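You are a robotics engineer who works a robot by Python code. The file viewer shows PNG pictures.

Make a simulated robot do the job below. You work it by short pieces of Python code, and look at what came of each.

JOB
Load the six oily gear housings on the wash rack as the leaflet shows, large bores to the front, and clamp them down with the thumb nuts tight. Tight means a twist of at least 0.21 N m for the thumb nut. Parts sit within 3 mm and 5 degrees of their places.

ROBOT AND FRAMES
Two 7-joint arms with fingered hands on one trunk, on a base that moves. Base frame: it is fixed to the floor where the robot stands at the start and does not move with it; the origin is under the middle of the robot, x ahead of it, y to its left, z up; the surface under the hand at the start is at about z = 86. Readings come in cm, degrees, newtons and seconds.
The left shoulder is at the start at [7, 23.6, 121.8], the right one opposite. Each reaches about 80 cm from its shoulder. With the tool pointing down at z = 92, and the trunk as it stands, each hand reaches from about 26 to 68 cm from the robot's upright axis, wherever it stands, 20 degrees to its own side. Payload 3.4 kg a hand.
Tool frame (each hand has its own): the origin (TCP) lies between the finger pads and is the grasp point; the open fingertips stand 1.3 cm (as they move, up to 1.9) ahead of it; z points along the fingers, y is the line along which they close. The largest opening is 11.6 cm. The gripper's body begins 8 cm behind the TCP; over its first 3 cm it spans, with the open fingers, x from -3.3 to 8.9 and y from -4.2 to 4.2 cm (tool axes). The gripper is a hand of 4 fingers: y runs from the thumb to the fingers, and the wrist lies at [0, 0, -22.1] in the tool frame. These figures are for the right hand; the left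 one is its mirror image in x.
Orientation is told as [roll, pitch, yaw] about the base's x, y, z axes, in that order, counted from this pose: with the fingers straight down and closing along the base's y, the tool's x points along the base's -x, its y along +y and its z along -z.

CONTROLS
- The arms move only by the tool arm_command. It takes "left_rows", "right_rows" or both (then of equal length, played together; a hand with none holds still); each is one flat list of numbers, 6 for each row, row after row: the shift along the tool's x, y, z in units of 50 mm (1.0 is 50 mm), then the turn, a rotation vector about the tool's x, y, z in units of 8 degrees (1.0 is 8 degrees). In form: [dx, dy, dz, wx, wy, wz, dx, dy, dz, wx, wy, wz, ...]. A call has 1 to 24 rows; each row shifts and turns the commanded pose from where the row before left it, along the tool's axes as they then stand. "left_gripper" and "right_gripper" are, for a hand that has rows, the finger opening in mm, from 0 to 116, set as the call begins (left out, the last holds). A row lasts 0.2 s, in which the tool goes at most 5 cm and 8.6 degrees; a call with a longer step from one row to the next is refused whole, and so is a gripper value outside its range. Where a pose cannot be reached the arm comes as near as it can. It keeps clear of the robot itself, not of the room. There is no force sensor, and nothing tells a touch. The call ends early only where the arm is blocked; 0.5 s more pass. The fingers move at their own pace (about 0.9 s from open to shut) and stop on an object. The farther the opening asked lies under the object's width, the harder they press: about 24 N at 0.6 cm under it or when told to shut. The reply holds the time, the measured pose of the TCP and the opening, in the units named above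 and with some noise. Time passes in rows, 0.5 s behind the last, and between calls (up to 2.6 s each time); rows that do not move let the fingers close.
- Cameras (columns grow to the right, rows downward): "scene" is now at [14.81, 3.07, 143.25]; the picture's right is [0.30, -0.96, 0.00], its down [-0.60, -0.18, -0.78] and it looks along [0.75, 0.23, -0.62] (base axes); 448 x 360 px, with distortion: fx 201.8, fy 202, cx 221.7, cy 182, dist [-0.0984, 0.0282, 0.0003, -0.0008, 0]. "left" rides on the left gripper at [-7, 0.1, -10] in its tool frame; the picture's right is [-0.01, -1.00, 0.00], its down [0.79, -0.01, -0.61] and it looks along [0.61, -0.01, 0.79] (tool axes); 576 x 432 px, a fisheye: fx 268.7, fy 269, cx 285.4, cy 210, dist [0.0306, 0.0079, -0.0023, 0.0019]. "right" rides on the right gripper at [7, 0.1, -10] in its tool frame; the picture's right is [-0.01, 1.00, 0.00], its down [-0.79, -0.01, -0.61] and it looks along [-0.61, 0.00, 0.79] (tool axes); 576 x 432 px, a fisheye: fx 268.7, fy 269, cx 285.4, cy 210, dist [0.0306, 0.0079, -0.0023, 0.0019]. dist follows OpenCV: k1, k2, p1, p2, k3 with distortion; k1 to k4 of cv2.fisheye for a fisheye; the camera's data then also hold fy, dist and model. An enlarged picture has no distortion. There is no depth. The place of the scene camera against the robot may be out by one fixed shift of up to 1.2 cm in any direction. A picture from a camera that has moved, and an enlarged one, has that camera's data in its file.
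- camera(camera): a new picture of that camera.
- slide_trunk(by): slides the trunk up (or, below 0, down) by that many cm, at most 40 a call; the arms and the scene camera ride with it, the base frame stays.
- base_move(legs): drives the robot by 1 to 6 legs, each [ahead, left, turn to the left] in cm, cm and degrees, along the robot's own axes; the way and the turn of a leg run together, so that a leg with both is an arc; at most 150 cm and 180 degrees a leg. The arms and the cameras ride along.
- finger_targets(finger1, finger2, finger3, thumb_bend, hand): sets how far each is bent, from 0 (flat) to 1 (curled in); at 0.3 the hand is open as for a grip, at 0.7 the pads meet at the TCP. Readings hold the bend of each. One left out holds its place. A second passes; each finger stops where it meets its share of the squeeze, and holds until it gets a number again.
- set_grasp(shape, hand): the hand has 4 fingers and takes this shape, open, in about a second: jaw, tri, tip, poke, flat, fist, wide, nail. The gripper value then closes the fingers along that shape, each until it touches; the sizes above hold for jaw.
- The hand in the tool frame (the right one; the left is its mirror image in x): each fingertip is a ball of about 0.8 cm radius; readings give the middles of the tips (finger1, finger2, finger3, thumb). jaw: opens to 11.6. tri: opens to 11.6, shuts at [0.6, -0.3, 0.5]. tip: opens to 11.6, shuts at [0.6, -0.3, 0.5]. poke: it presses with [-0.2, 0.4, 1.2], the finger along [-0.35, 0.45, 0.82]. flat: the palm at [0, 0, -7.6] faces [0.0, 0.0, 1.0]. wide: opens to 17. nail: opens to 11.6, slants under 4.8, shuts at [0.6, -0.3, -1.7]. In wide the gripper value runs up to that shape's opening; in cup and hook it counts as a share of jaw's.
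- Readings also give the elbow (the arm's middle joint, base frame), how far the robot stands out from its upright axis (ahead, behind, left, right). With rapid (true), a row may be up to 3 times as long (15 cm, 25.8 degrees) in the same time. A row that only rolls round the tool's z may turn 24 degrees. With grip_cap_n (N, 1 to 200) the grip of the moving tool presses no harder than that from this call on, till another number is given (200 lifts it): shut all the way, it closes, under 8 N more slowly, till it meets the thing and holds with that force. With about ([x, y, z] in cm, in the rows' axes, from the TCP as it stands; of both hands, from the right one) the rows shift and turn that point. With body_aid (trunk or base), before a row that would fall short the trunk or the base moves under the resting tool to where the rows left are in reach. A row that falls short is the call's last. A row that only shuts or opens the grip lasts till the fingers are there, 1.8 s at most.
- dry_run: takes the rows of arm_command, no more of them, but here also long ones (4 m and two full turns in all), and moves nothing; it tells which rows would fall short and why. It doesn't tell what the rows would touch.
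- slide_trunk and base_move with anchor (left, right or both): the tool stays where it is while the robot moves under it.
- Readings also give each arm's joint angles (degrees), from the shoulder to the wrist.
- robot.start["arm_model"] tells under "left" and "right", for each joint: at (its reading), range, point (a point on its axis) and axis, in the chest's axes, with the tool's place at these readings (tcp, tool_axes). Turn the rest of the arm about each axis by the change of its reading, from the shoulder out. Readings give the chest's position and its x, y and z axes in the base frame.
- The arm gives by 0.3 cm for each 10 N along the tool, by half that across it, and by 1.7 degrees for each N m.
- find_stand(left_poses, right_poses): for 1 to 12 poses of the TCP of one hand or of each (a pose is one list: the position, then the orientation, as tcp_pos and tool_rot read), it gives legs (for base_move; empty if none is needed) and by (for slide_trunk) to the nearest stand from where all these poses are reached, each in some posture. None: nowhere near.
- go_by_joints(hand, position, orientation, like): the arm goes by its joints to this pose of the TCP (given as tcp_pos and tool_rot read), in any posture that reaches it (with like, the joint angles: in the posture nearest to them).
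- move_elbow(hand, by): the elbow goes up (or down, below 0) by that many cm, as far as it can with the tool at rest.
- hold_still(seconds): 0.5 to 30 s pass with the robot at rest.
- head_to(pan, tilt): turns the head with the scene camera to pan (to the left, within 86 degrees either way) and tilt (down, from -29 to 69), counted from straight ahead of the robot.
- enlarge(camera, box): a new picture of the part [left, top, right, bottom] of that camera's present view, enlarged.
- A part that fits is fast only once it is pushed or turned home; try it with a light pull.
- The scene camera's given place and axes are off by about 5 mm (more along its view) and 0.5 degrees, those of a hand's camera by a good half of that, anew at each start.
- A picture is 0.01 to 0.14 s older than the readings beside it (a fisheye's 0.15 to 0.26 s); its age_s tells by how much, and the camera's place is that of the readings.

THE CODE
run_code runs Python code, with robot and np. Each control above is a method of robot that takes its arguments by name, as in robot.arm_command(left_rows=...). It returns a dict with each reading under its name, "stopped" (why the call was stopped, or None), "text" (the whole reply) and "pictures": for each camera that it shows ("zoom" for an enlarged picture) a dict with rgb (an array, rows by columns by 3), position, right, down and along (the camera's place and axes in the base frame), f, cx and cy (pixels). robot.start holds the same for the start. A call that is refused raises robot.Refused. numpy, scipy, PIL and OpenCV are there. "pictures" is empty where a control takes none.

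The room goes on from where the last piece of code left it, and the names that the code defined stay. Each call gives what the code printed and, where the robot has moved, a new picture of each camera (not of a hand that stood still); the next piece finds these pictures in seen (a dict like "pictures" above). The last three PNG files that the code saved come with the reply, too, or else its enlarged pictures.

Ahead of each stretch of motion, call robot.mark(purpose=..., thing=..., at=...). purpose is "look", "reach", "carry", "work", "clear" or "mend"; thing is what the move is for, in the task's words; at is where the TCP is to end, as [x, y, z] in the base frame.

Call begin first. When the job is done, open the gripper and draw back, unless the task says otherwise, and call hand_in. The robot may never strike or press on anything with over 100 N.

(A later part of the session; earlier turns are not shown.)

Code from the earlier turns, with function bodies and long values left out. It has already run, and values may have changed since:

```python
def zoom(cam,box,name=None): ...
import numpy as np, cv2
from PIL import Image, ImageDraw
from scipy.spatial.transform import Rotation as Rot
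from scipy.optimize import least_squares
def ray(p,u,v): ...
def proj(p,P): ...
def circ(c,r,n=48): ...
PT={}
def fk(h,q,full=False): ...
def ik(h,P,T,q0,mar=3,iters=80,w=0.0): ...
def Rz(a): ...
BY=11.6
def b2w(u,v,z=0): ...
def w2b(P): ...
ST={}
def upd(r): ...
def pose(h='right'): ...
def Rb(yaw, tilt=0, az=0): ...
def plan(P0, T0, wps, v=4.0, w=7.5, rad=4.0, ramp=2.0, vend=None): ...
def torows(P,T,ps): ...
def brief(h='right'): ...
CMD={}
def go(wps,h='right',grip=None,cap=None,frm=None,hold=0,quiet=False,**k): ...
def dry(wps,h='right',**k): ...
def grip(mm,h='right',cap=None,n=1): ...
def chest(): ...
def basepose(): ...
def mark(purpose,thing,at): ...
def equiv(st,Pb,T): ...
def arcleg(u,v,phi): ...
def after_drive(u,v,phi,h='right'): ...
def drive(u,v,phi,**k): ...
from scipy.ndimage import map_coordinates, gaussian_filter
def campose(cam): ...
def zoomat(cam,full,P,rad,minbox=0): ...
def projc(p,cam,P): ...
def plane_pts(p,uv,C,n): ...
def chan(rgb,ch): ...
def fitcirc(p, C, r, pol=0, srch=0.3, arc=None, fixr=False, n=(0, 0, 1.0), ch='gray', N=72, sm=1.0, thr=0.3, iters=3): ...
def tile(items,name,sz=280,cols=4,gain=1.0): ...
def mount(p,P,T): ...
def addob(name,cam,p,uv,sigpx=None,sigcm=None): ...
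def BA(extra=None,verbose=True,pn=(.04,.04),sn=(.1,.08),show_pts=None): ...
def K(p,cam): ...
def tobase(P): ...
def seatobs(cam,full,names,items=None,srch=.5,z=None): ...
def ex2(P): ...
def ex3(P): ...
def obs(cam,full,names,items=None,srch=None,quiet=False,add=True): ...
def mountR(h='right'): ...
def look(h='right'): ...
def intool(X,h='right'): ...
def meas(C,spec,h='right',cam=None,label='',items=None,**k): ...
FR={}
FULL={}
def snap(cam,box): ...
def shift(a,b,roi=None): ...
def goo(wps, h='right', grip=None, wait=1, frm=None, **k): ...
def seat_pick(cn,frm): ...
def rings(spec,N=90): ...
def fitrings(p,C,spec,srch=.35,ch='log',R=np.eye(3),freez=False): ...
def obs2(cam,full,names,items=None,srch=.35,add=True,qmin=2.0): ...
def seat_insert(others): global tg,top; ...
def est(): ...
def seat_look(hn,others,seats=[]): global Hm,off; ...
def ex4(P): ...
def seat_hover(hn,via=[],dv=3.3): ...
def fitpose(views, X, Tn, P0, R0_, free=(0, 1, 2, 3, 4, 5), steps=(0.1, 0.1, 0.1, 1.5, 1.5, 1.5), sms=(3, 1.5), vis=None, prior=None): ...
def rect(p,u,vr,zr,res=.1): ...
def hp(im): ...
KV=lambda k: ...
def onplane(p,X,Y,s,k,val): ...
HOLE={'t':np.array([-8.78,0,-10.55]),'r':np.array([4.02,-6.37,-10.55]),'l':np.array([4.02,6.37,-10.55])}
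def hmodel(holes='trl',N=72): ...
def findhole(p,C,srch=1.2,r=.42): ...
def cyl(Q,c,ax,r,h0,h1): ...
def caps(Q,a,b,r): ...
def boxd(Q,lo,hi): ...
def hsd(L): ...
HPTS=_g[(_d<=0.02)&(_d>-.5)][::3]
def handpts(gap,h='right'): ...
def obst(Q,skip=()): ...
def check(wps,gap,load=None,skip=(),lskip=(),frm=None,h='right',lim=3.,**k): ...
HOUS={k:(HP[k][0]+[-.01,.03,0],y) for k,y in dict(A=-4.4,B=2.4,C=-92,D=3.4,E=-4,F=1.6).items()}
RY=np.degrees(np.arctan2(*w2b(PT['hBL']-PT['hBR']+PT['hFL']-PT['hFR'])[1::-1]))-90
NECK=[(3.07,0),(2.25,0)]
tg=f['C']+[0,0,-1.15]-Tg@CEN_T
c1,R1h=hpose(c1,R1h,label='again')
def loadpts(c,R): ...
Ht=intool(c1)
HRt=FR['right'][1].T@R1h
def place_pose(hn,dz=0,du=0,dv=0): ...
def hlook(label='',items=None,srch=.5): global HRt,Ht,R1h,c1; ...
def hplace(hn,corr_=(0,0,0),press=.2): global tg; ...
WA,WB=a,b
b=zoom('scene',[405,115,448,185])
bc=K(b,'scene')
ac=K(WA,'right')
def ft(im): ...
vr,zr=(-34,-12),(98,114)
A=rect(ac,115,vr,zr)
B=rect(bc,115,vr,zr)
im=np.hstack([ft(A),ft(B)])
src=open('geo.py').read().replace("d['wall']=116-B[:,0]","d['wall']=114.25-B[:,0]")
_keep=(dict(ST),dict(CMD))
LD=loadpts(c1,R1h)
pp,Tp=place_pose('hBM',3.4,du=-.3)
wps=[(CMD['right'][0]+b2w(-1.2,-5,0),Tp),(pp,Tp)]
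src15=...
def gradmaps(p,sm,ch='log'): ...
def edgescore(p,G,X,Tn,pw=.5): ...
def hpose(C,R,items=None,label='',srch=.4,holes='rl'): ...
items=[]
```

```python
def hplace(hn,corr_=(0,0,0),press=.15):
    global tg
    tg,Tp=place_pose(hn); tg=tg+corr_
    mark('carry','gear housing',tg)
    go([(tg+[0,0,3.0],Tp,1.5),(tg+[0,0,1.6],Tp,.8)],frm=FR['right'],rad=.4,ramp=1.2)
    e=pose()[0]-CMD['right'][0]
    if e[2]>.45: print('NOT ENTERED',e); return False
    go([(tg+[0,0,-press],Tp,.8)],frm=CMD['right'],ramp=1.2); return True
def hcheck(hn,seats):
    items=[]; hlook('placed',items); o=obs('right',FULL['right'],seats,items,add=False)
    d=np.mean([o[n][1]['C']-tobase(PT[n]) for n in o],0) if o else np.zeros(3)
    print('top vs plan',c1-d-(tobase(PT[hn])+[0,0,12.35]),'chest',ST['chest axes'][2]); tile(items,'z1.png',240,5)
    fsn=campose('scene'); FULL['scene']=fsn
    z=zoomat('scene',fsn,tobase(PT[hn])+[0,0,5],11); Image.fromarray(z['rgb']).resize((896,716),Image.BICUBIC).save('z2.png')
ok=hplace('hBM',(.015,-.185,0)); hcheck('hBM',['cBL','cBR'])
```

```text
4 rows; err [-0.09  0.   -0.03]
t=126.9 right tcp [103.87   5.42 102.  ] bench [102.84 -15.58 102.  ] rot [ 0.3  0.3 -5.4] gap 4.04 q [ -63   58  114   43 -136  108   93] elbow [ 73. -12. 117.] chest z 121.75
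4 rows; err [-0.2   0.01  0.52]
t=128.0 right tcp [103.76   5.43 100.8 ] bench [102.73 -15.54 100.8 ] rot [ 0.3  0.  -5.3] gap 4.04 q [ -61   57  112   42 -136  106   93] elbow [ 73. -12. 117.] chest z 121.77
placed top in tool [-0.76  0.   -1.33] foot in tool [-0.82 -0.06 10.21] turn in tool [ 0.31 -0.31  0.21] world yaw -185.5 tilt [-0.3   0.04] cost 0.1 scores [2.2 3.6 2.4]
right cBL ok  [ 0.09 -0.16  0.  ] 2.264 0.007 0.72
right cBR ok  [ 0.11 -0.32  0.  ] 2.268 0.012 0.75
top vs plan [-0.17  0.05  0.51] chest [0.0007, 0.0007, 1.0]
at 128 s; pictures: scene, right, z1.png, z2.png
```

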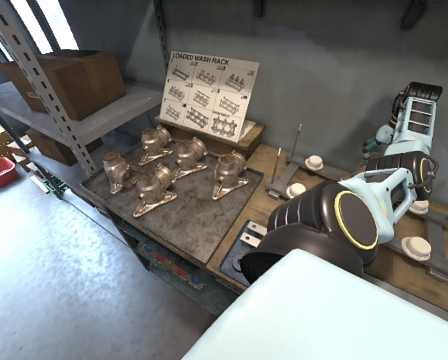

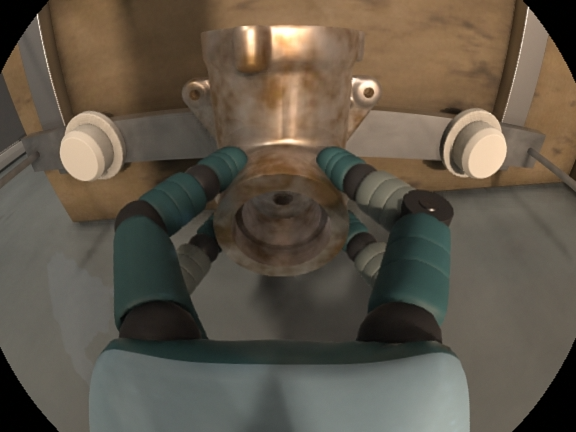

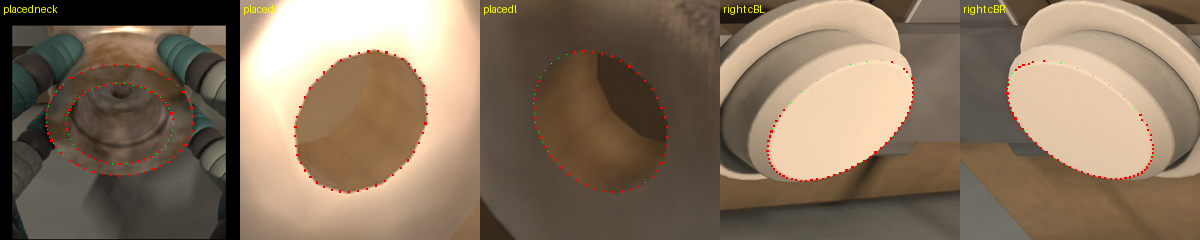

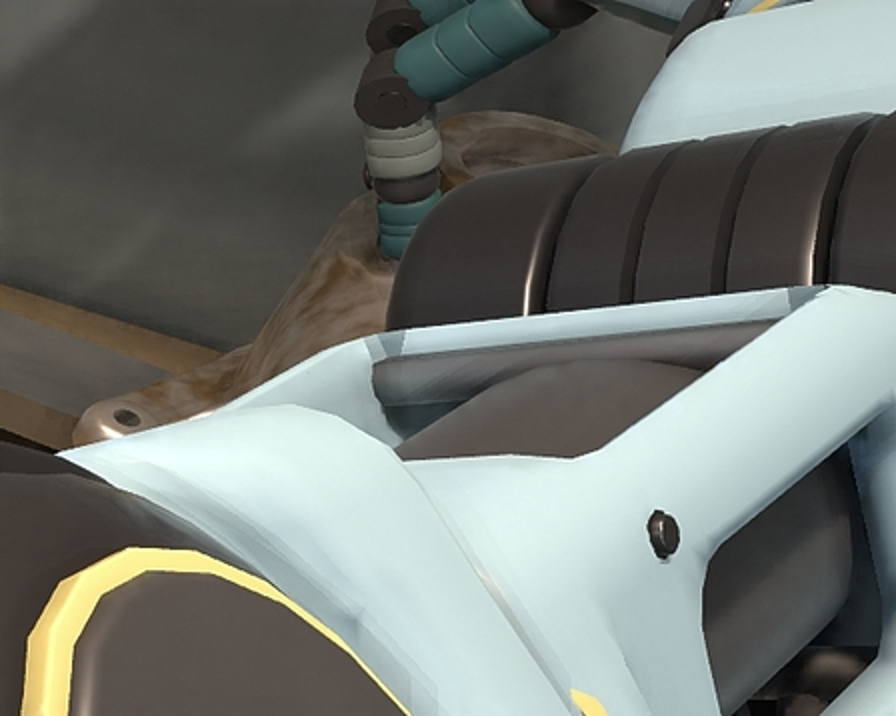

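```python
def relz(seats):
    o=obs('right',FULL['right'],seats,None,add=False,quiet=True); a,b=[o[n][1]['C'] for n in seats]; cam=K(FULL['right'],'right')['position']
    s=np.linalg.norm(PT[seats[0]]-PT[seats[1]])/np.linalg.norm(a-b); m=cam+((a+b)/2-cam)*s
    return c1-m
print('top over the seats',relz(['cBL','cBR']))
mark('work','gear housing',CMD['right'][0]+[0,0,-.7])
go([(CMD['right'][0]+[0,0,-.7],None)],frm=CMD['right'],v=.4,ramp=0)
hlook('pressed'); print('top over the seats',relz(['cBL','cBR']),ST['chest axes'][2])
```

```text
top over the seats [-0.13  0.04  9.53]
2 rows; err [-0.18  0.03  1.32]
t=128.8 right tcp [103.78   5.45 100.9 ] bench [102.76 -15.53 100.9 ] rot [ 0.2 -0.4 -5.2] gap 4.04 q [ -61   57  111   42 -136  106   93] elbow [ 73. -12. 116.] chest z 121.89
pressed top in tool [-0.78 -0.01 -1.39] foot in tool [-0.81 -0.07 10.16] turn in tool [ 0.32 -0.19  0.19] world yaw -185.4 tilt [-0.68  0.01] cost 0.1 scores [2.2 3.5 2.4]
top over the seats [-0.23  0.04  9.54] [-0.0016, 0.0002, 1.0]
at 129 s; pictures: scene, 414_zoom.png, 415_zoom.png, 416_zoom.png
```

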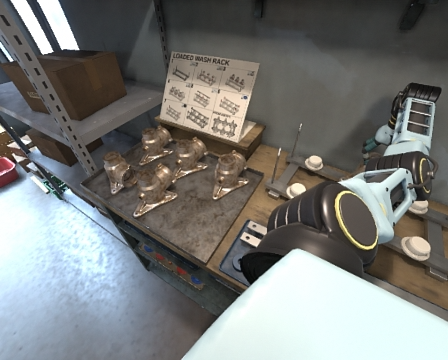

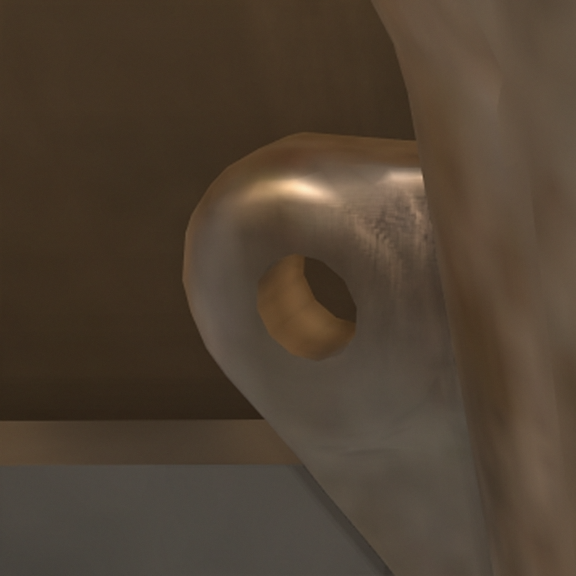

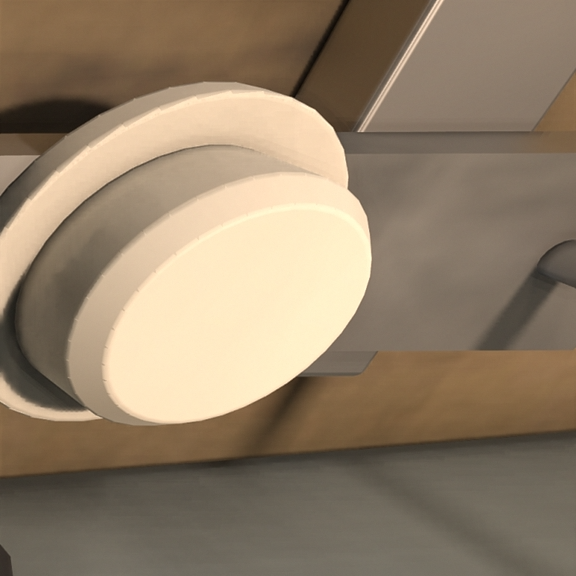

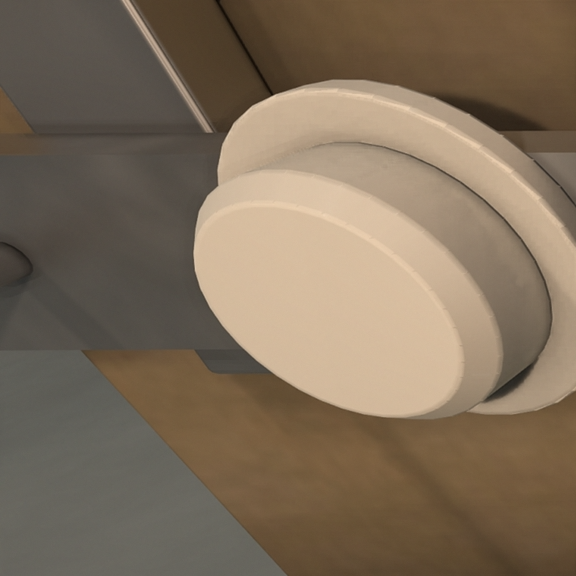

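```python
HOUS['BM']=(PT['hBM']+[0,0,12.78],180+RY)
P,T=CMD['right']
mark('clear','gear housing',P+[0,0,5])
go([(P+[0,0,1.15],None)],frm=CMD['right'],v=1.2,ramp=0)
rail=PT['hFL']+(PT['hFM']-PT['hFL'])*.46; Tr=Rb(90+RY); print(w2b(rail))
P,T=CMD['right']
wps=[(P+[0,0,4.6],None,3),(b2w(90,-7,104),Rb(50)),(rail+[0,0,7],Tr)]
check(wps,7.2,skip=('BM',)); check([wps[1],wps[2],(rail+[0,0,-.4],Tr)],7.2,frm=wps[0][:1]+(T,))
mark('reach','wash rack',rail+[0,0,-.4])
goo(wps,grip=72)
fr=look(); items=[]; o=obs('right',fr,['cFM','cFL'],items)
fsn=campose('scene'); FULL['scene']=fsn
z=zoomat('scene',fsn,tobase(PT['hBM'])+[0,0,5],11); Image.fromarray(z['rgb']).resize((896,716),Image.BICUBIC).save('z2.png')
z=zoomat('right',fr,tobase(PT['hBM'])+[0,0,4],10); Image.fromarray(z['rgb']).resize((896,896),Image.BICUBIC).save('z3.png')
```

```text
1 rows; err [-0.21  0.03  0.2 ]
t=129.6 right tcp [103.75   5.45 100.93] bench [102.73 -15.52 100.93] rot [ 0.3  0.2 -5.3] gap 4.02 q [ -62   57  112   42 -136  106   93] elbow [ 73. -12. 117.] chest z 121.72
[85.26 -3.59 89.4 ]
clearance: {}
clearance: {'hand-BM': (1.2, [97.0, -12.0, 105.0]), 'hand-rail': (-1.9, [85.0, -4.0, 89.0])}
17 rows; err [-0.11 -0.01  0.02]
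t=135.2 right tcp [84.13 13.61 96.42] bench [85.15 -3.58 96.42] rot [ 0.2  0.  84.4] gap 7.29 q [ -62   23   87  114 -111  107   48] elbow [ 62. -21. 111.] chest z 121.91
cFM out of view
right cFL ok  [ 0.08 -0.12  0.  ] 2.222 0.007 0.81
at 135 s; pictures: scene, right, z2.png, z3.png
```

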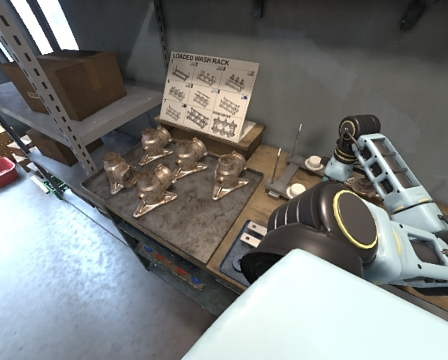

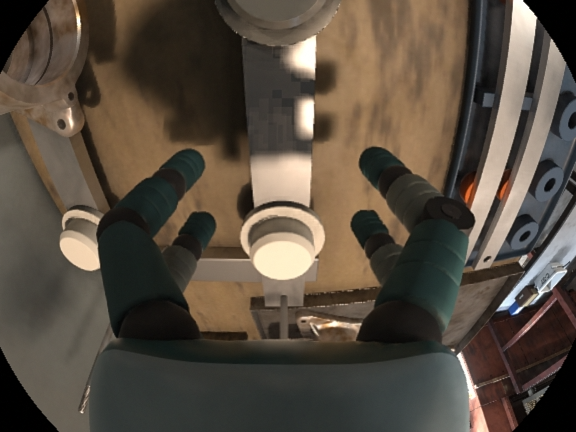

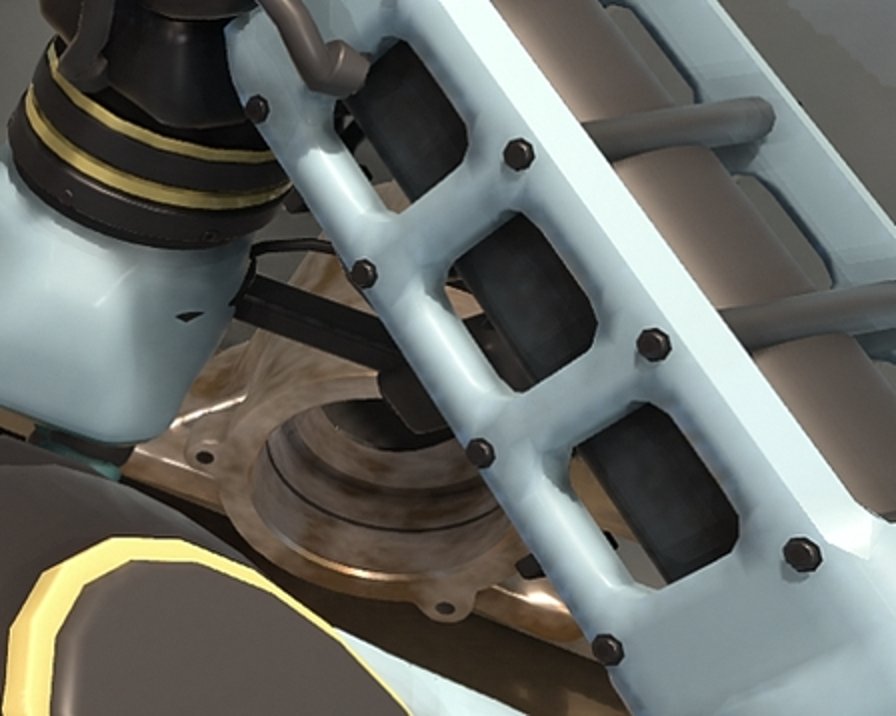

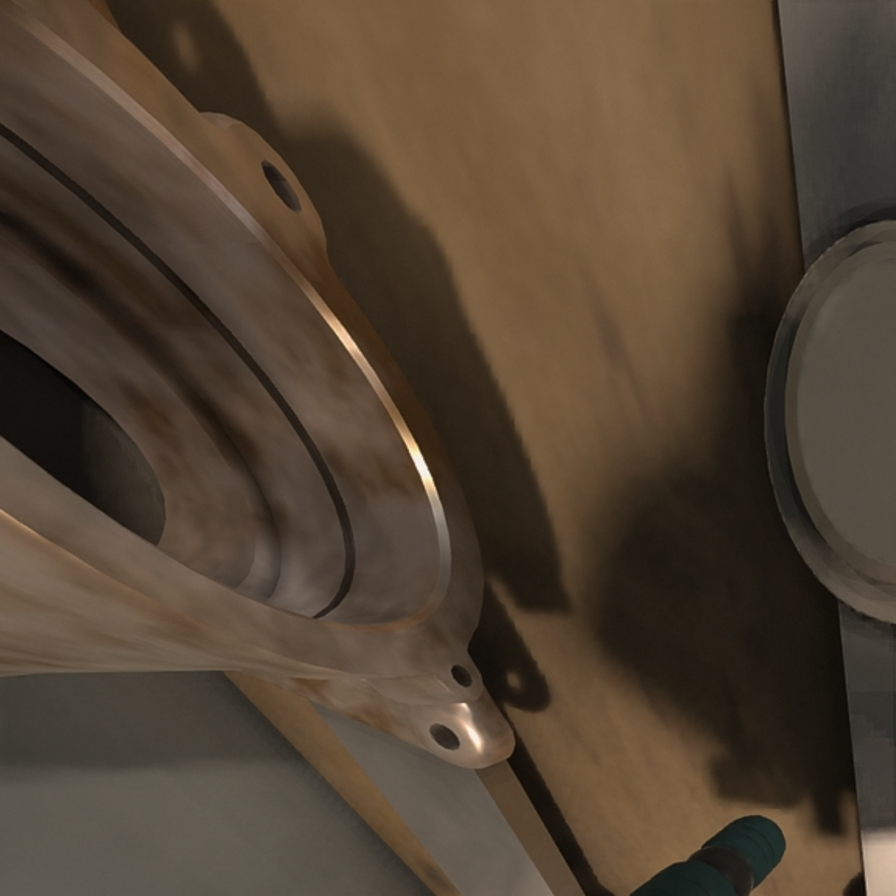

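```python
go([(rail+[0,0,-.35],Tr)],frm=CMD['right'],v=2.5)
grip(20,cap=200)
RC=np.mean([PT['h'+k] for k in ('FL','FM','FR','BL','BM','BR')],0); PIV=RC+Rz(BY+RY)@[0,-23,0]; P0g,T0g=CMD['right']
def swing(a): return (PIV+Rz(a)@(P0g-PIV),Rz(a)@T0g)
fsn=campose('scene'); tb=zoomat('scene',fsn,PT['tBL']-[0,0,1],4); qb=projc(fsn,'scene',PT['tBL'])
def studtip(name,guess):
    fsn=campose('scene'); FULL['scene']=fsn; z=zoomat('scene',fsn,guess,3.0); f=fitrings(K(z,'scene'),guess,[(.33,0)],srch=1.6); return z,f
z0,f0=studtip('tBL',PT['tBL']); print(w2b(f0['C']))
mark('work','wash rack',swing(4.6)[0])
go([swing(2.6)],frm=CMD['right'],v=.5,ramp=1)
z1,f1=studtip('tBL',PT['tBL']+b2w(-1,0)); print(w2b(f1['C']),ST['chest axes'][2],ST['right_fingertips'])
tile([(z0,f0,'before'),(z1,f1,'after')],'z1.png',300)
```

```text
5 rows; err [-0.17 -0.05  0.01]
t=136.7 right tcp [84.07 13.57 89.06] bench [85.08 -3.61 89.06] rot [ 0.2  0.  84.4] gap 7.29 q [ -56   20   77  110 -120  100   44] elbow [ 60. -21. 107.] chest z 121.82
gap 3.82 bend [0.57, 0.57, 0.57, 0.57] tips [[1.92, 2.74, 0.49], [-1.92, 2.64, 0.47], [-1.89, -2.7, 0.59], [1.89, -2.69, 0.39]]
[106.53  12.44 104.86]
5 rows; err [ 0.53  0.1  -0.1 ]
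t=139.8 right tcp [83.34 13.1  88.95] bench [84.27 -3.93 88.95] rot [-0.3 -0.2 86.4] gap 4.04 q [ -57   17   77  114 -120  100   43] elbow [ 59. -21. 107.] chest z 121.87
[105.52  12.54 104.86] [0.0032, 0.0018, 1.0] [[1.93, 2.41, 0.39], [-1.85, 2.21, 0.39], [-1.92, -3.02, 0.49], [1.93, -2.92, 0.39]]
at 140 s; pictures: scene, right, z1.png
```

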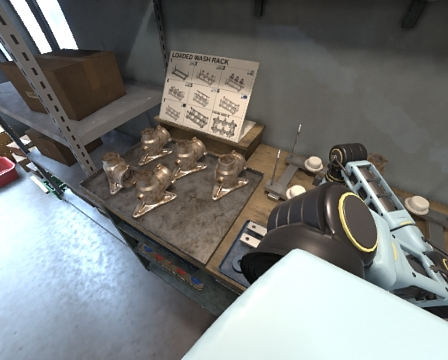

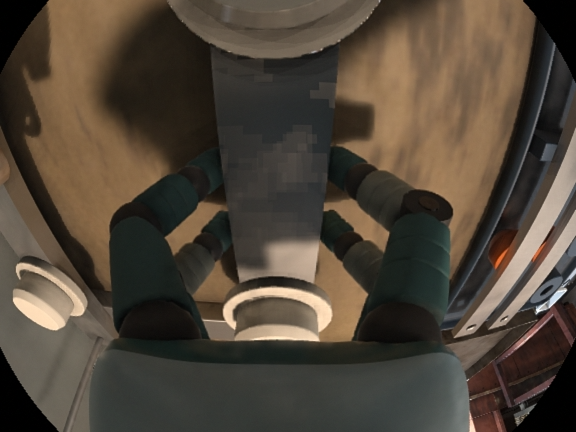

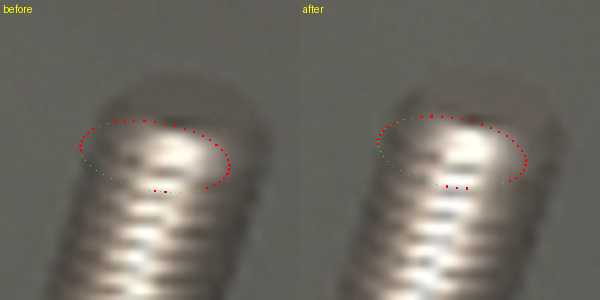

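```python
mark('work','wash rack',swing(4.6)[0])
go([swing(6.0),swing(4.9)],frm=CMD['right'],v=.6,ramp=1,rad=0)
z1,f1=studtip('tBL',PT['tBL']+b2w(-4,1)); print(w2b(f1['C']),ST['chest axes'][2],ST['right_fingertips'])
tile([(z0,f0,'before'),(z1,f1,'after')],'z1.png',300)
```

```text
6 rows; err [ 0.02 -0.07 -0.1 ]
t=141.4 right tcp [81.59 12.32 88.95] bench [82.4  -4.34 88.95] rot [-0.2 -0.1 89.1] gap 4.02 q [ -58   14   76  117 -120   99   41] elbow [ 57. -22. 108.] chest z 121.73
[103.15  12.85 104.86] [0.0013, 0.0011, 1.0] [[1.93, 2.41, 0.39], [-1.85, 2.21, 0.39], [-1.92, -3.02, 0.49], [1.93, -2.92, 0.39]]
at 141 s; pictures: scene, right, z1.png
```

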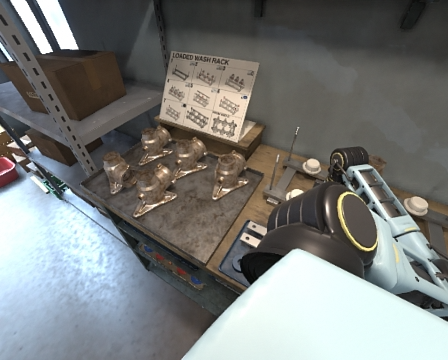

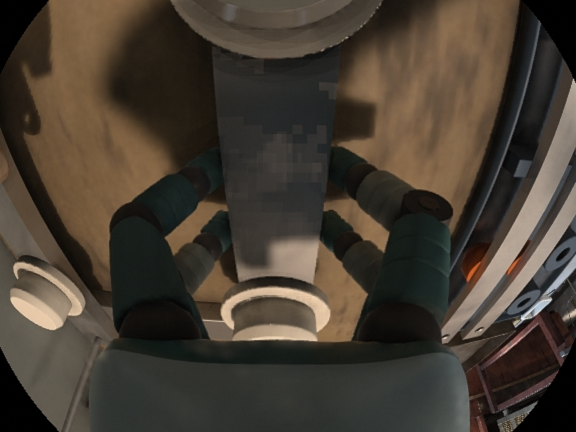

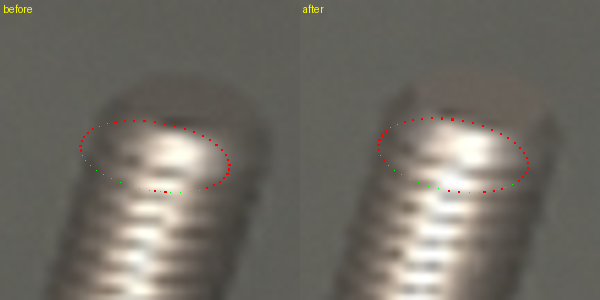

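```python
PT0={k:v.copy() for k,v in PT.items()}; RY0=RY; RC0=RC.copy()
RM={}
for k in PT0:
    if k[0] in 'hcst' and k[1:] in ('FL','FM','FR','BL','BM','BR'): RM[k]=Rz(-BY-RY0)@(PT0[k]-RC0)
print({k:v.round(2).tolist() for k,v in RM.items() if k[0] in 'hs'})
ZH=RC0[2]
for r_,x in (('F',-9.76),('B',9.76)):
    for c_,y in (('L',1),('M',0),('R',-1)):
        RM['h'+r_+c_]=np.array([x,18.52*y,0]); RM['c'+r_+c_]=np.array([x,18.52*y,3.25])
        if y: RM['s'+r_+c_]=np.array([x,28.02*y,.1]); RM['t'+r_+c_]=np.array([x,28.02*y,15.4])
def setrack(c,yaw):
    global RC,RY
    RC=np.r_[c[:2],ZH]; RY=yaw
    for k,v in RM.items(): PT[k]=RC+Rz(BY+RY)@v
    for k in ('FL','FM','FR','BL','BM','BR'):
        if k in HOUS: HOUS[k]=(PT['h'+k]+[0,0,12.78],180+RY)
setrack(PIV+Rz(3.9)@(RC0-PIV)+b2w(0,-.4),RY0+3.9); print(w2b(PT['tBL']),w2b(PT['tFL']))
C,yw=HOUS['F']; P,T=CMD['right']
wps=[(P+[0,0,9],None,3.5),(b2w(81,6,108.5),Rb(120)),(b2w(81,22,108.5),Rb(165)),(C+[0,0,4],Rb(180+yw))]
check(wps,7.2,rad=5); r=dry(wps+[(C+[0,0,-1.2],Rb(180+yw))],rad=5)
mark('reach','gear housing',C+[0,0,-1.2])
goo(wps,grip=72,rad=5)
fr=look(); items=[]; c,Rr=hpose(C,Rz(BY+yw),items,'F')
fsn=campose('scene'); FULL['scene']=fsn
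o=obs('scene',fsn,['cFL','cFM','cFR','cBL','cBR'],items,srch=.8,add=False)
tile(items,'z1.png',260,4)
```

```text
{'hBL': [9.77, 18.51, 0.0], 'hBM': [9.76, -0.0, 0.0], 'hBR': [9.75, -18.51, 0.0], 'hFL': [-9.76, 18.51, -0.01], 'hFM': [-9.77, -0.01, 0.0], 'hFR': [-9.75, -18.5, -0.0], 'sBL': [9.81, 28.0, 0.09], 'sBR': [9.62, -28.05, 0.09], 'sFL': [-9.66, 28.0, 0.09], 'sFR': [-9.71, -27.99, 0.09]}
[103.07  12.89 104.81] [ 83.56  13.51 104.81]
clearance: {'hand-studFL': (2.2, [81.0, 8.0, 108.0]), 'hand-seatFL': (2.9, [82.0, -4.0, 90.0]), 'hand-rail': (-1.6, [82.0, -4.0, 89.0])}
19 rows: right hand would fall short: row 7, 8 (row 7: joint 1, 6 at its end (1 is at the shoulder); short by 3.5 cm and 7.0 degrees; another posture of the arm reaches the last pose; with body_aid the robot looks for a place from which the rows are in reach)
right fingertips at the last pose, as now bent (base frame): [[75.7, 44.1, 96.5], [72.0, 43.3, 96.6], [70.7, 48.5, 96.5], [74.5, 49.3, 96.5]]
19 rows; err [  6.21 -27.87   1.92]
t=144.3 right tcp [ 79.69  18.05 103.92] bench [ 81.69   1.66 103.92] rot [  0.   -0.1 106.7] gap 7.23 q [-66  31  95 123 -98 116  42] elbow [ 65. -20. 113.] chest z 122.06
F top in tool [-27.32  -7.85   6.01] foot in tool [-28.63  -7.97  17.48] turn in tool [  4.78  -5.21 -74.4 ] world yaw 1.5 tilt [ 2.64 -6.12] cost 4.8 scores [0.8 3.6 0.8]
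scene cFL REJ [-0.48 -0.24  0.  ] 2.858 0.016 0.36
scene cFM REJ [-0.65  0.28  0.  ] 2.475 0.016 0.31
scene cFR REJ [-0.23 -0.4   0.  ] 2.899 0.019 0.26
scene cBL REJ [ 0.16 -0.23  0.  ] 2.632 0.017 0.24
scene cBR REJ [-0.26  0.44  0.  ] 2.498 0.025 0.31
at 144 s; pictures: scene, right, z1.png
```

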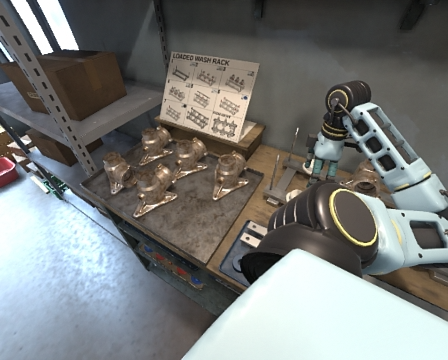

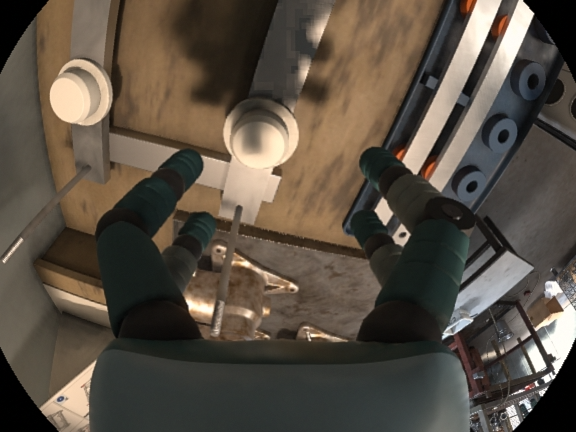

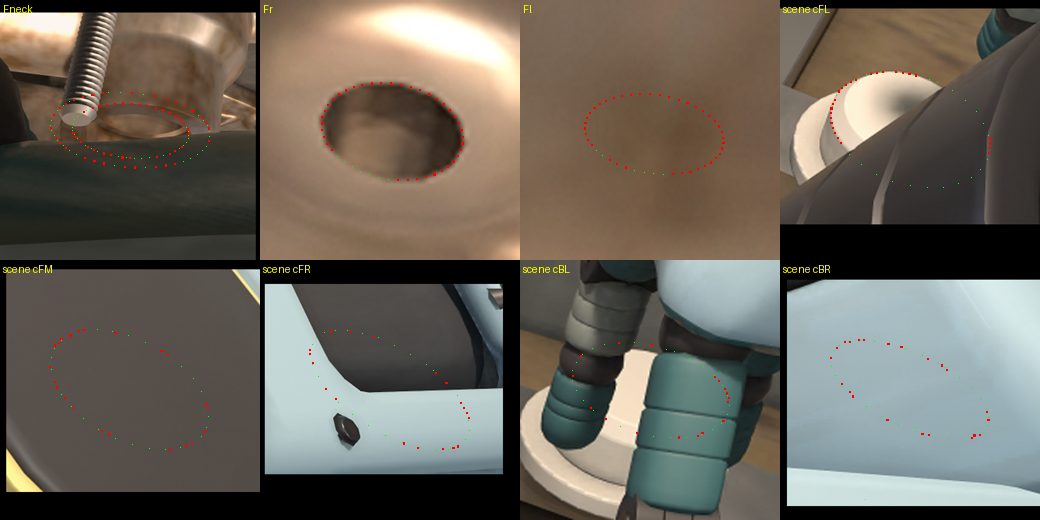

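```python
def fitrack(obsl):
    # obsl: (name, measured point) in the map frame
    def res(x): return np.concatenate([(RC+[x[0],x[1],0]+Rz(BY+RY+x[2])@RM[n]-p)[:2]/s for n,p,s in obsl])
    s=least_squares(res,np.zeros(3)); setrack(RC+[s.x[0],s.x[1],0],RY+s.x[2]); print('rack',w2b(RC),round(RY,2),'change',s.x,'res',s.fun.round(1))
items=[]; o=obs('right',FULL['right'],['cFL','cBL'],items,srch=.6,add=False)
for n in ('tFL','tBL'):
    z=zoomat('right',FULL['right'],PT[n],1.6); items.append((z,dict(ring=proj(K(z,'right'),circ(PT[n],.33))),n))
tile(items,'z1.png',280)
fitrack([(n,o[n][1]['C'],.05) for n in o]); print(w2b(PT['hBL']),w2b(PT['hBR']),w2b(PT['tFL']))
def inreach(wps,**k):
    P,T=pose(); ps=plan(P,T,wps,**k); n=len(ps)
    if n>24: ps=[ps[int(round(i))] for i in np.linspace(0,n-1,24)]
    t=robot.dry_run(right_rows=torows(P,T,ps))['text'].split('\n')[0]; print('dry',n,'rows:',t); return 'every row is in reach' in t
mark('reach','gear housing',C+[0,0,-1.2])
r=upd(robot.slide_trunk(by=8)); brief(); CMD['right']=pose()
wps=[(b2w(81,19,108.5),Rb(155)),(C+[0,0,4],Rb(180+yw))]
check(wps,7.2,rad=5)
if inreach(wps+[(C+[0,0,-1.2],Rb(180+yw))],rad=5):
    go(wps,frm=CMD['right'],rad=5)
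    fr=look(); items=[]; c,Rr=hpose(C,Rz(BY+yw),items,'F'); tile(items,'z2.png',280)
```

```text
right cFL ok  [-0.19  0.3   0.  ] 2.254 0.008 0.89
right cBL ok  [-0.09  0.19  0.  ] 2.275 0.01 0.68
rack [ 92.21 -14.53  89.41] -2.2 change [-0.26  0.23 -0.36] res [ 0.7  0.1 -0.7 -0.1]
[102.68   3.6   89.41] [101.25 -33.41  89.41] [ 83.53  13.85 104.81]
t=145.8 right tcp [ 79.51  18.08 111.74] bench [ 81.52   1.72 111.74] rot [  0.   -0.4 106.8] gap 7.23 q [-67  31  95 123 -98 115  42] elbow [ 65. -21. 121.] chest z 129.86
clearance: {'hand-studFL': (2.5, [81.0, 20.0, 108.0])}
dry 14 rows: every row is in reach
12 rows; err [-0.15  0.09  0.07]
t=149.4 right tcp [ 73.33  46.01 102.07] bench [ 81.08  30.33 102.07] rot [   0.4    0.2 -178.3] gap 7.23 q [-47  85  40  92 -94  84  -5] elbow [ 76.   0. 128.] chest z 129.89
F top in tool [-0.16  0.23  3.99] foot in tool [-0.2   0.13 15.54] turn in tool [ 0.46 -0.19  0.07] world yaw 1.7 tilt [ 0.   -0.19] cost 0.3 scores [2.6 3.  3.7]
at 149 s; pictures: scene, right, left, z1.png, z2.png
```

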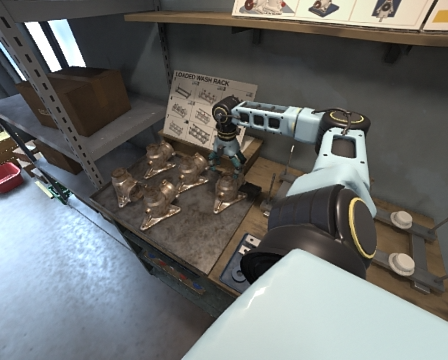

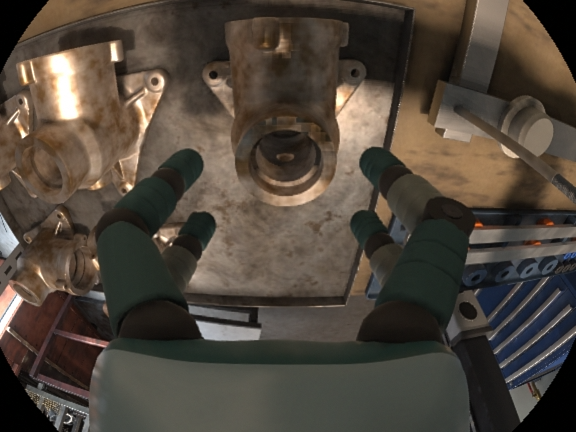

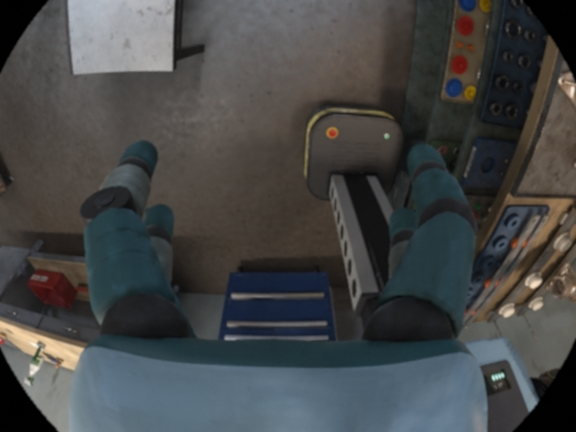

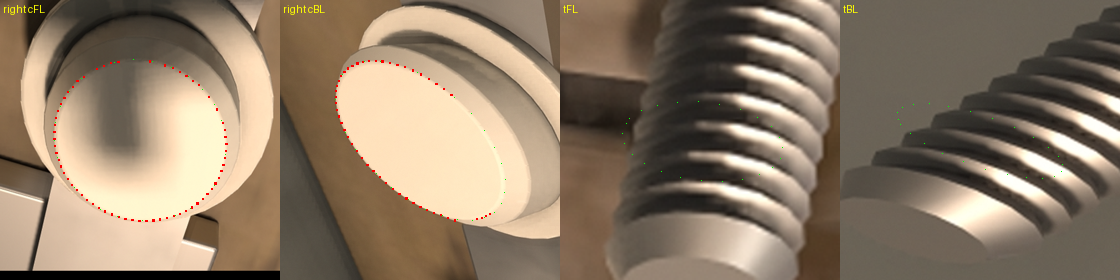

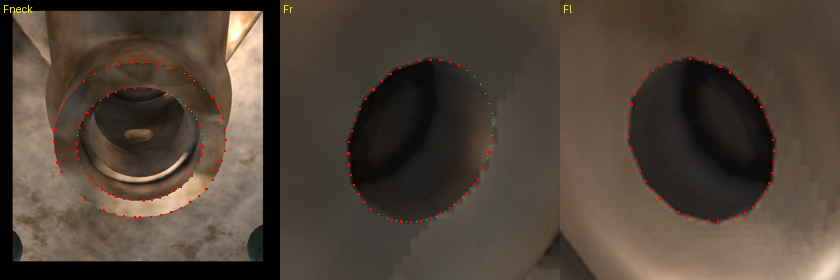

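```python
def obst_patch():
    src=open('geo.py').read().replace('EZ,.4,89,104.8','EZ,.4,89,105.3').replace('(79,-46,80),(110,17,89.55)','(78,-46,80),(107,17,89.55)'); open('geo.py','w').write(src)
    i=src.index('def obst('); j=src.index('def check('); exec(src[i:j],globals())
obst_patch()
HB=11.9; HPTS[HPTS[:,2]<-11.3,2]=-HB
def hgrab(k):
    global Ht,HRt,c1,R1h,LD
    yw2=np.degrees(np.arctan2(Rr[1,0],Rr[0,0]))-BY; Tg=Rb(180+yw2)
    o=K(FULL['right'],'right')['position']; cc=o+(c-o)*(98.0-o[2])/(c[2]-o[2]); cc=(cc+c)/2
    tg=cc+[0,0,-1.25]-Tg@[.08,.04,0]
    mark('reach','gear housing',tg)
    go([(tg,Tg)],frm=(FR['right'][0],CMD['right'][1]),v=2.5)
    look(); c0,R0h=hpose(cc,Rz(BY+yw2),label='before grip'); e=intool(c0)
    if abs(e[0]-.08)>.25: go([(CMD['right'][0]+Tg@[e[0]-.08,0,0],None)],frm=CMD['right'],ramp=0)
    grip(0,cap=200)
    look(); c1,R1h=hpose(c0,R0h,label='gripped'); Ht=intool(c1); HRt=FR['right'][1].T@R1h; LD=loadpts(c1,R1h); HOUS.pop(k)
hgrab('F')
def place_pose(hn,dz=0,du=0,dv=0):
    Rw=Rz(BY+RY+180); T=Rw@HRt.T
    return tobase(PT[hn])+[0,0,12.75+dz]+b2w(du,dv,0)-T@Ht,T
P,T=CMD['right']; zc_=105.0
pp,Tp=place_pose('hBL',3.6)
wps=[(np.r_[P[:2],zc_],None,2.5),(b2w(73,21,zc_),Rb(120)),(b2w(73,10,zc_),Rb(75)),(b2w(76,2.5,zc_),Rb(25)),(b2w(85,2.0,zc_),Tp),(pp,Tp,3)]
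check(wps,4.2,LD,rad=5); inreach(wps+[place_pose('hBL',-.3)],rad=5)
```

```text
5 rows; err [ 0.18 -0.15  0.17]
t=150.8 right tcp [73.36 45.67 96.9 ] bench [81.04 29.99 96.9 ] rot [   0.4    0.2 -178.3] gap 7.23 q [-50  88  32  90 -92  72  -4] elbow [ 77.   1. 129.] chest z 129.89
before grip top in tool [ 0.05  0.04 -1.06] foot in tool [ 0.02 -0.08 10.49] turn in tool [ 0.59 -0.18  0.08] world yaw 1.6 tilt [-0.01 -0.05] cost 0.1 scores [2.8 2.8 3.5]
gap 4.47 bend [0.54, 0.55, 0.56, 0.54] tips [[1.91, 3.16, 0.52], [-1.89, 2.97, 0.46], [-1.83, -2.84, 0.47], [1.89, -3.01, 0.34]]
gripped top in tool [ 0.08  0.07 -1.23] foot in tool [ 0.05 -0.03 10.32] turn in tool [ 0.49 -0.14  0.09] world yaw 1.8 tilt [-0.01  0.05] cost 0.1 scores [3.  2.8 3.6]
clearance: {'load-studFL': (1.7, [75.0, 6.0, 105.0]), 'load-studBL': (3.0, [103.0, 4.0, 105.0]), 'load-seatFL': (1.5, [91.0, 3.0, 105.0]), 'load-seatBL': (1.2, [103.0, 4.0, 105.0]), 'load-wall': (1.6, [103.0, 4.0, 105.0]), 'load-rim': (2.4, [81.0, 30.0, 97.0])}
dry 37 rows: every row is in reach
at 153 s; pictures: scene, right, 472_zoom.png, 473_zoom.png, 474_zoom.png
```

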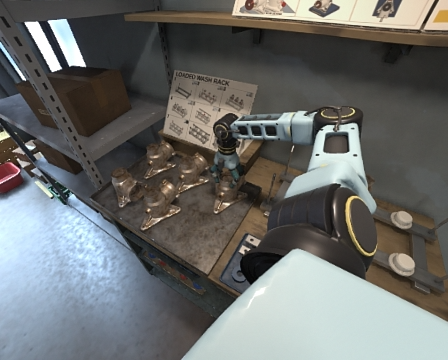

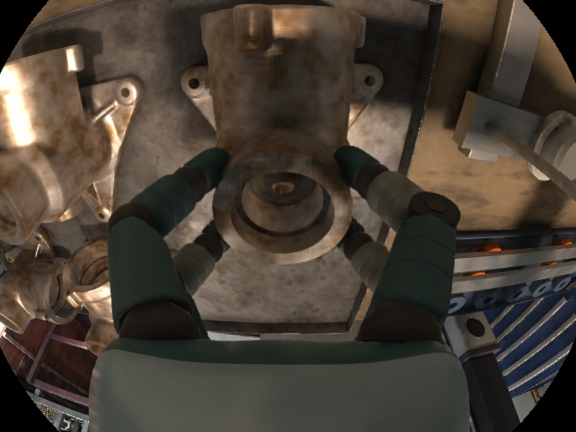

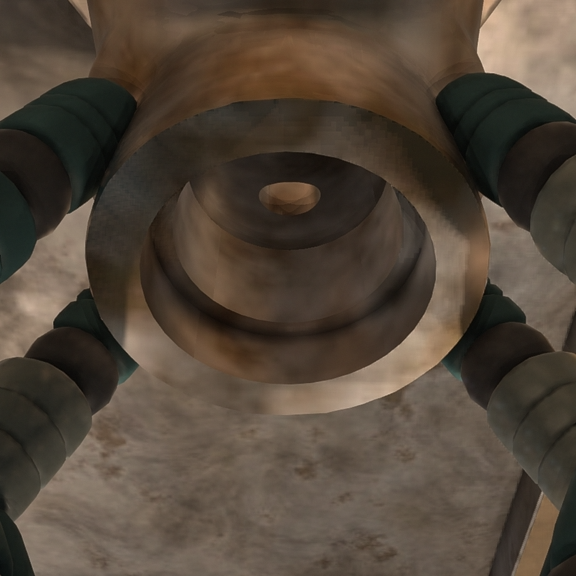

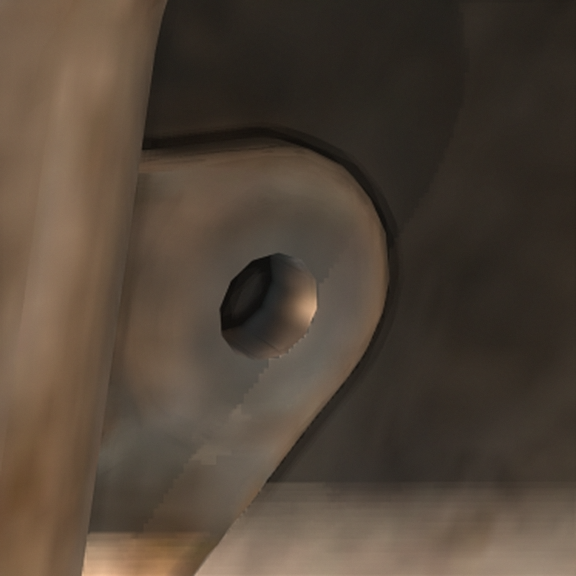

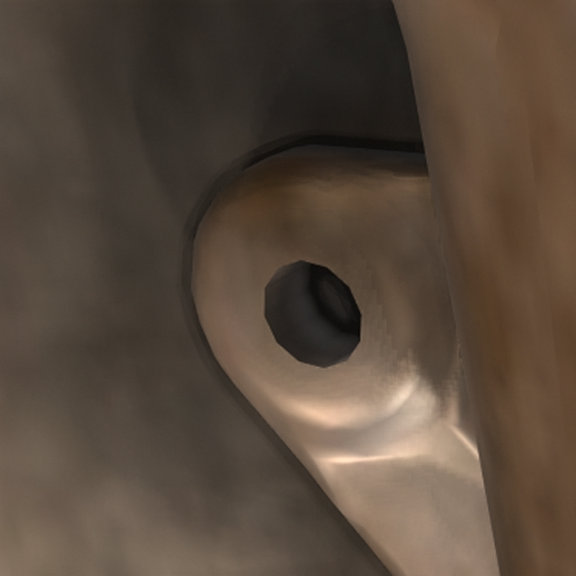

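```python
mark('carry','gear housing',place_pose('hBL')[0])
go(wps[:4],frm=CMD['right'],rad=5,w=8.4)
e=np.linalg.norm(pose()[0]-CMD['right'][0]); items=[]; hlook('mid')
o=obs('right',FULL['right'],['cFL','cBL','cFM'],items,add=False)
if Ht[2]<-.8 and abs(Ht[0])<.8 and e<.8:
    pp,Tp=place_pose('hBL',3.6)
    go([(wps[4][0],Tp),(pp,Tp,3)],frm=CMD['right'],rad=5)
    hlook('hover',items)
    z=zoomat('right',FULL['right'],HOUS['BM'][0],4.2); f=fitrings(K(z,'right'),HOUS['BM'][0],NECK,srch=.5); print('BM neck',f['C']-HOUS['BM'][0],f['score']); items.append((z,f,'BM'))
    z=zoomat('right',FULL['right'],PT['sBL']+[0,0,1],2); items.append((z,dict(ring=proj(K(z,'right'),circ(PT['sBL'],.4))),'sBL'))
    tile(items,'z1.png',280)
```

```text
24 rows; err [ 0.22 -0.07  0.13]
t=157.9 right tcp [ 74.17  17.66 105.13] bench [ 76.21   2.39 105.13] rot [ 0.1  0.  25.1] gap 4.47 q [ -55   18   82  136 -112  115  125] elbow [ 60. -21. 115.] chest z 129.9
mid top in tool [ 0.24  0.05 -1.16] foot in tool [-0.12 -0.07 10.38] turn in tool [ 0.57 -1.81  1.8 ] world yaw -156.7 tilt [-1.74 -0.71] cost 0.5 scores [2.7 4.1 2.7]
right cFL REJ [-0.27  0.34  0.  ] 2.325 0.011 0.25
right cBL ok  [ 0.34 -0.4   0.  ] 2.273 0.01 0.79
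right cFM ok  [ 0.16 -0.27  0.  ] 2.263 0.008 0.97
12 rows; err [ 0.3  -0.08  0.21]
t=161.9 right tcp [100.36  24.11 104.79] bench [103.16   3.44 104.79] rot [ 0.2  1.5 -0.3] gap 4.47 q [ -50   65   78   53 -118  100  115] elbow [ 74.  -7. 123.] chest z 129.96
hover top in tool [ 0.25  0.05 -1.11] foot in tool [-0.19 -0.09 10.43] turn in tool [ 0.63 -2.18  1.88] world yaw -182.1 tilt [-0.76  0.26] cost 0.0 scores [2.4 2.9 3.2]
BM neck [-0.13 -0.39  0.  ] 2.0878197438364783
at 162 s; pictures: scene, right, z1.png
```

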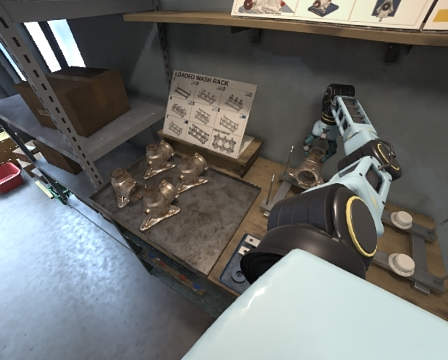

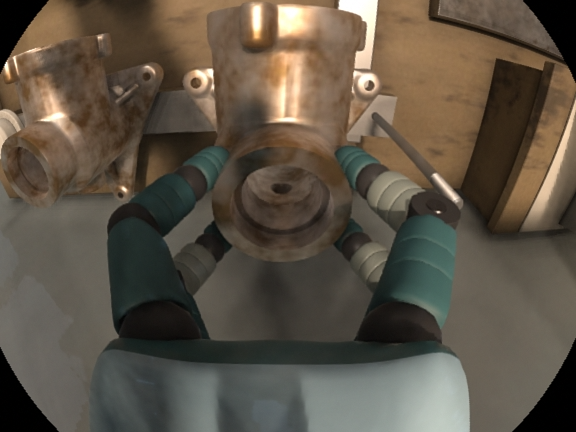

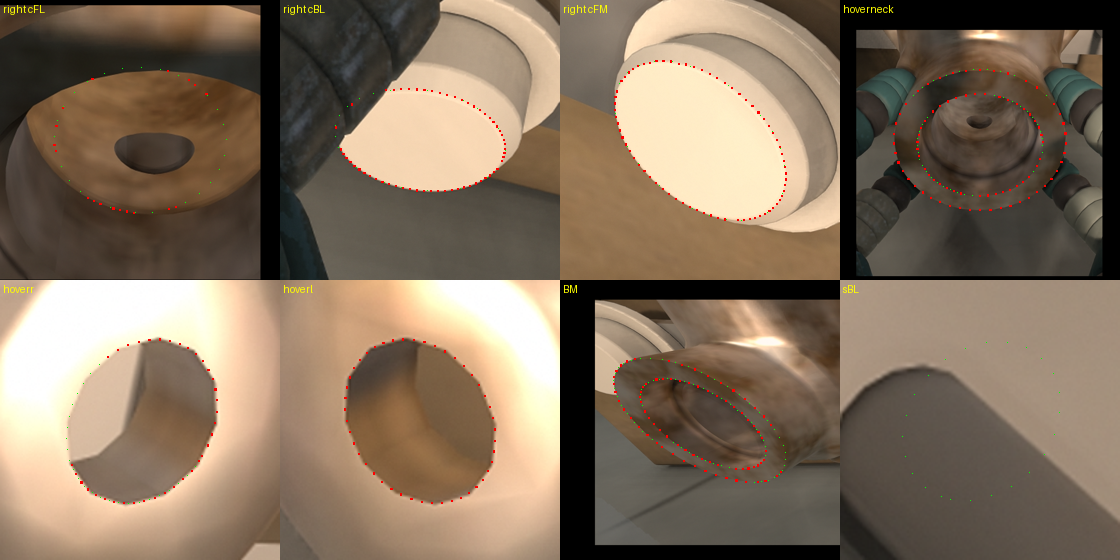

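```python
def lines(segs,step=.15):
    X=[];Tn=[]
    for a,b in segs:
        a=np.array(a,float); b=np.array(b,float); L=np.linalg.norm(b-a); n=max(3,int(L/step)); X.append(a+np.linspace(0,1,n)[:,None]*(b-a)); Tn.append(np.tile((b-a)/L,(n,1)))
    return np.vstack(X),np.vstack(Tn)
def studbase(n,cam='right',items=None,srch=.6):
    C=PT['s'+n]; z=zoomat(cam,FULL[cam],C+[0,0,.5],2.6); zc=K(z,cam); d=C-zc['position']; az=np.arctan2(d[1],d[0]); s=np.array([-np.sin(az),np.cos(az),0])*.4
    X1,T1=rings([(.4,0,(np.degrees(az)+95,np.degrees(az)+265))],40); X2,T2=lines([(s,s+[0,0,2]),(-s,-s+[0,0,2])],.1)
    X=np.vstack([X1,X2]); Tn=np.vstack([T1,T2]); G_=gradmaps(zc,2.5); g=np.arange(-srch,srch+.01,.03)
    sc=np.array([[edgescore(zc,G_,X+C+[x,y,0],Tn).mean() for y in g] for x in g]); i,j=np.unravel_index(sc.argmax(),sc.shape)
    P,R,s_,out=fitpose([zc],X,Tn,C+[g[i],g[j],0],np.eye(3),free=(0,1),steps=(.03,)*6,sms=(1.5,))
    if items is not None: items.append((z,out[0],'s'+n))
    print('stud',n,P-C,'score %.2f'%s_); return P
items=[]; sb=studbase('BL',items=items)
Xh=HOUS['BM'][0]; Rh=Rz(BY+RY+180); pts_=[]
for hk in 'tr':
    X=Xh+Rh@HOLE[hk]; z=zoomat('right',FULL['right'],X,2.2); g=fitrings(K(z,'right'),X,[(.42,0)],srch=.8); print(hk,g['C']-X,g['score']); items.append((z,g,hk)); pts_.append(g['C'])
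d=pts_[0]-pts_[1]; m=HOLE['t']-HOLE['r']; a=np.degrees(np.arctan2(d[1],d[0])-np.arctan2(m[1],m[0])); print('BM yaw',(a-BY)%360-180,'axis offset',pts_[1]-Rz(a)@HOLE['r']-Xh)
tile(items,'z1.png',330)
```

```text
stud BL [ 0.19 -0.34  0.  ] score 2.58
t [-0.13 -0.38  0.  ] 2.4456790030277813
r [-0.11 -0.31  0.  ] 2.28557404674308
BM yaw -2.5063616428867306 axis offset [-0.14 -0.33  0.  ]
at 162 s; pictures: z1.png
```

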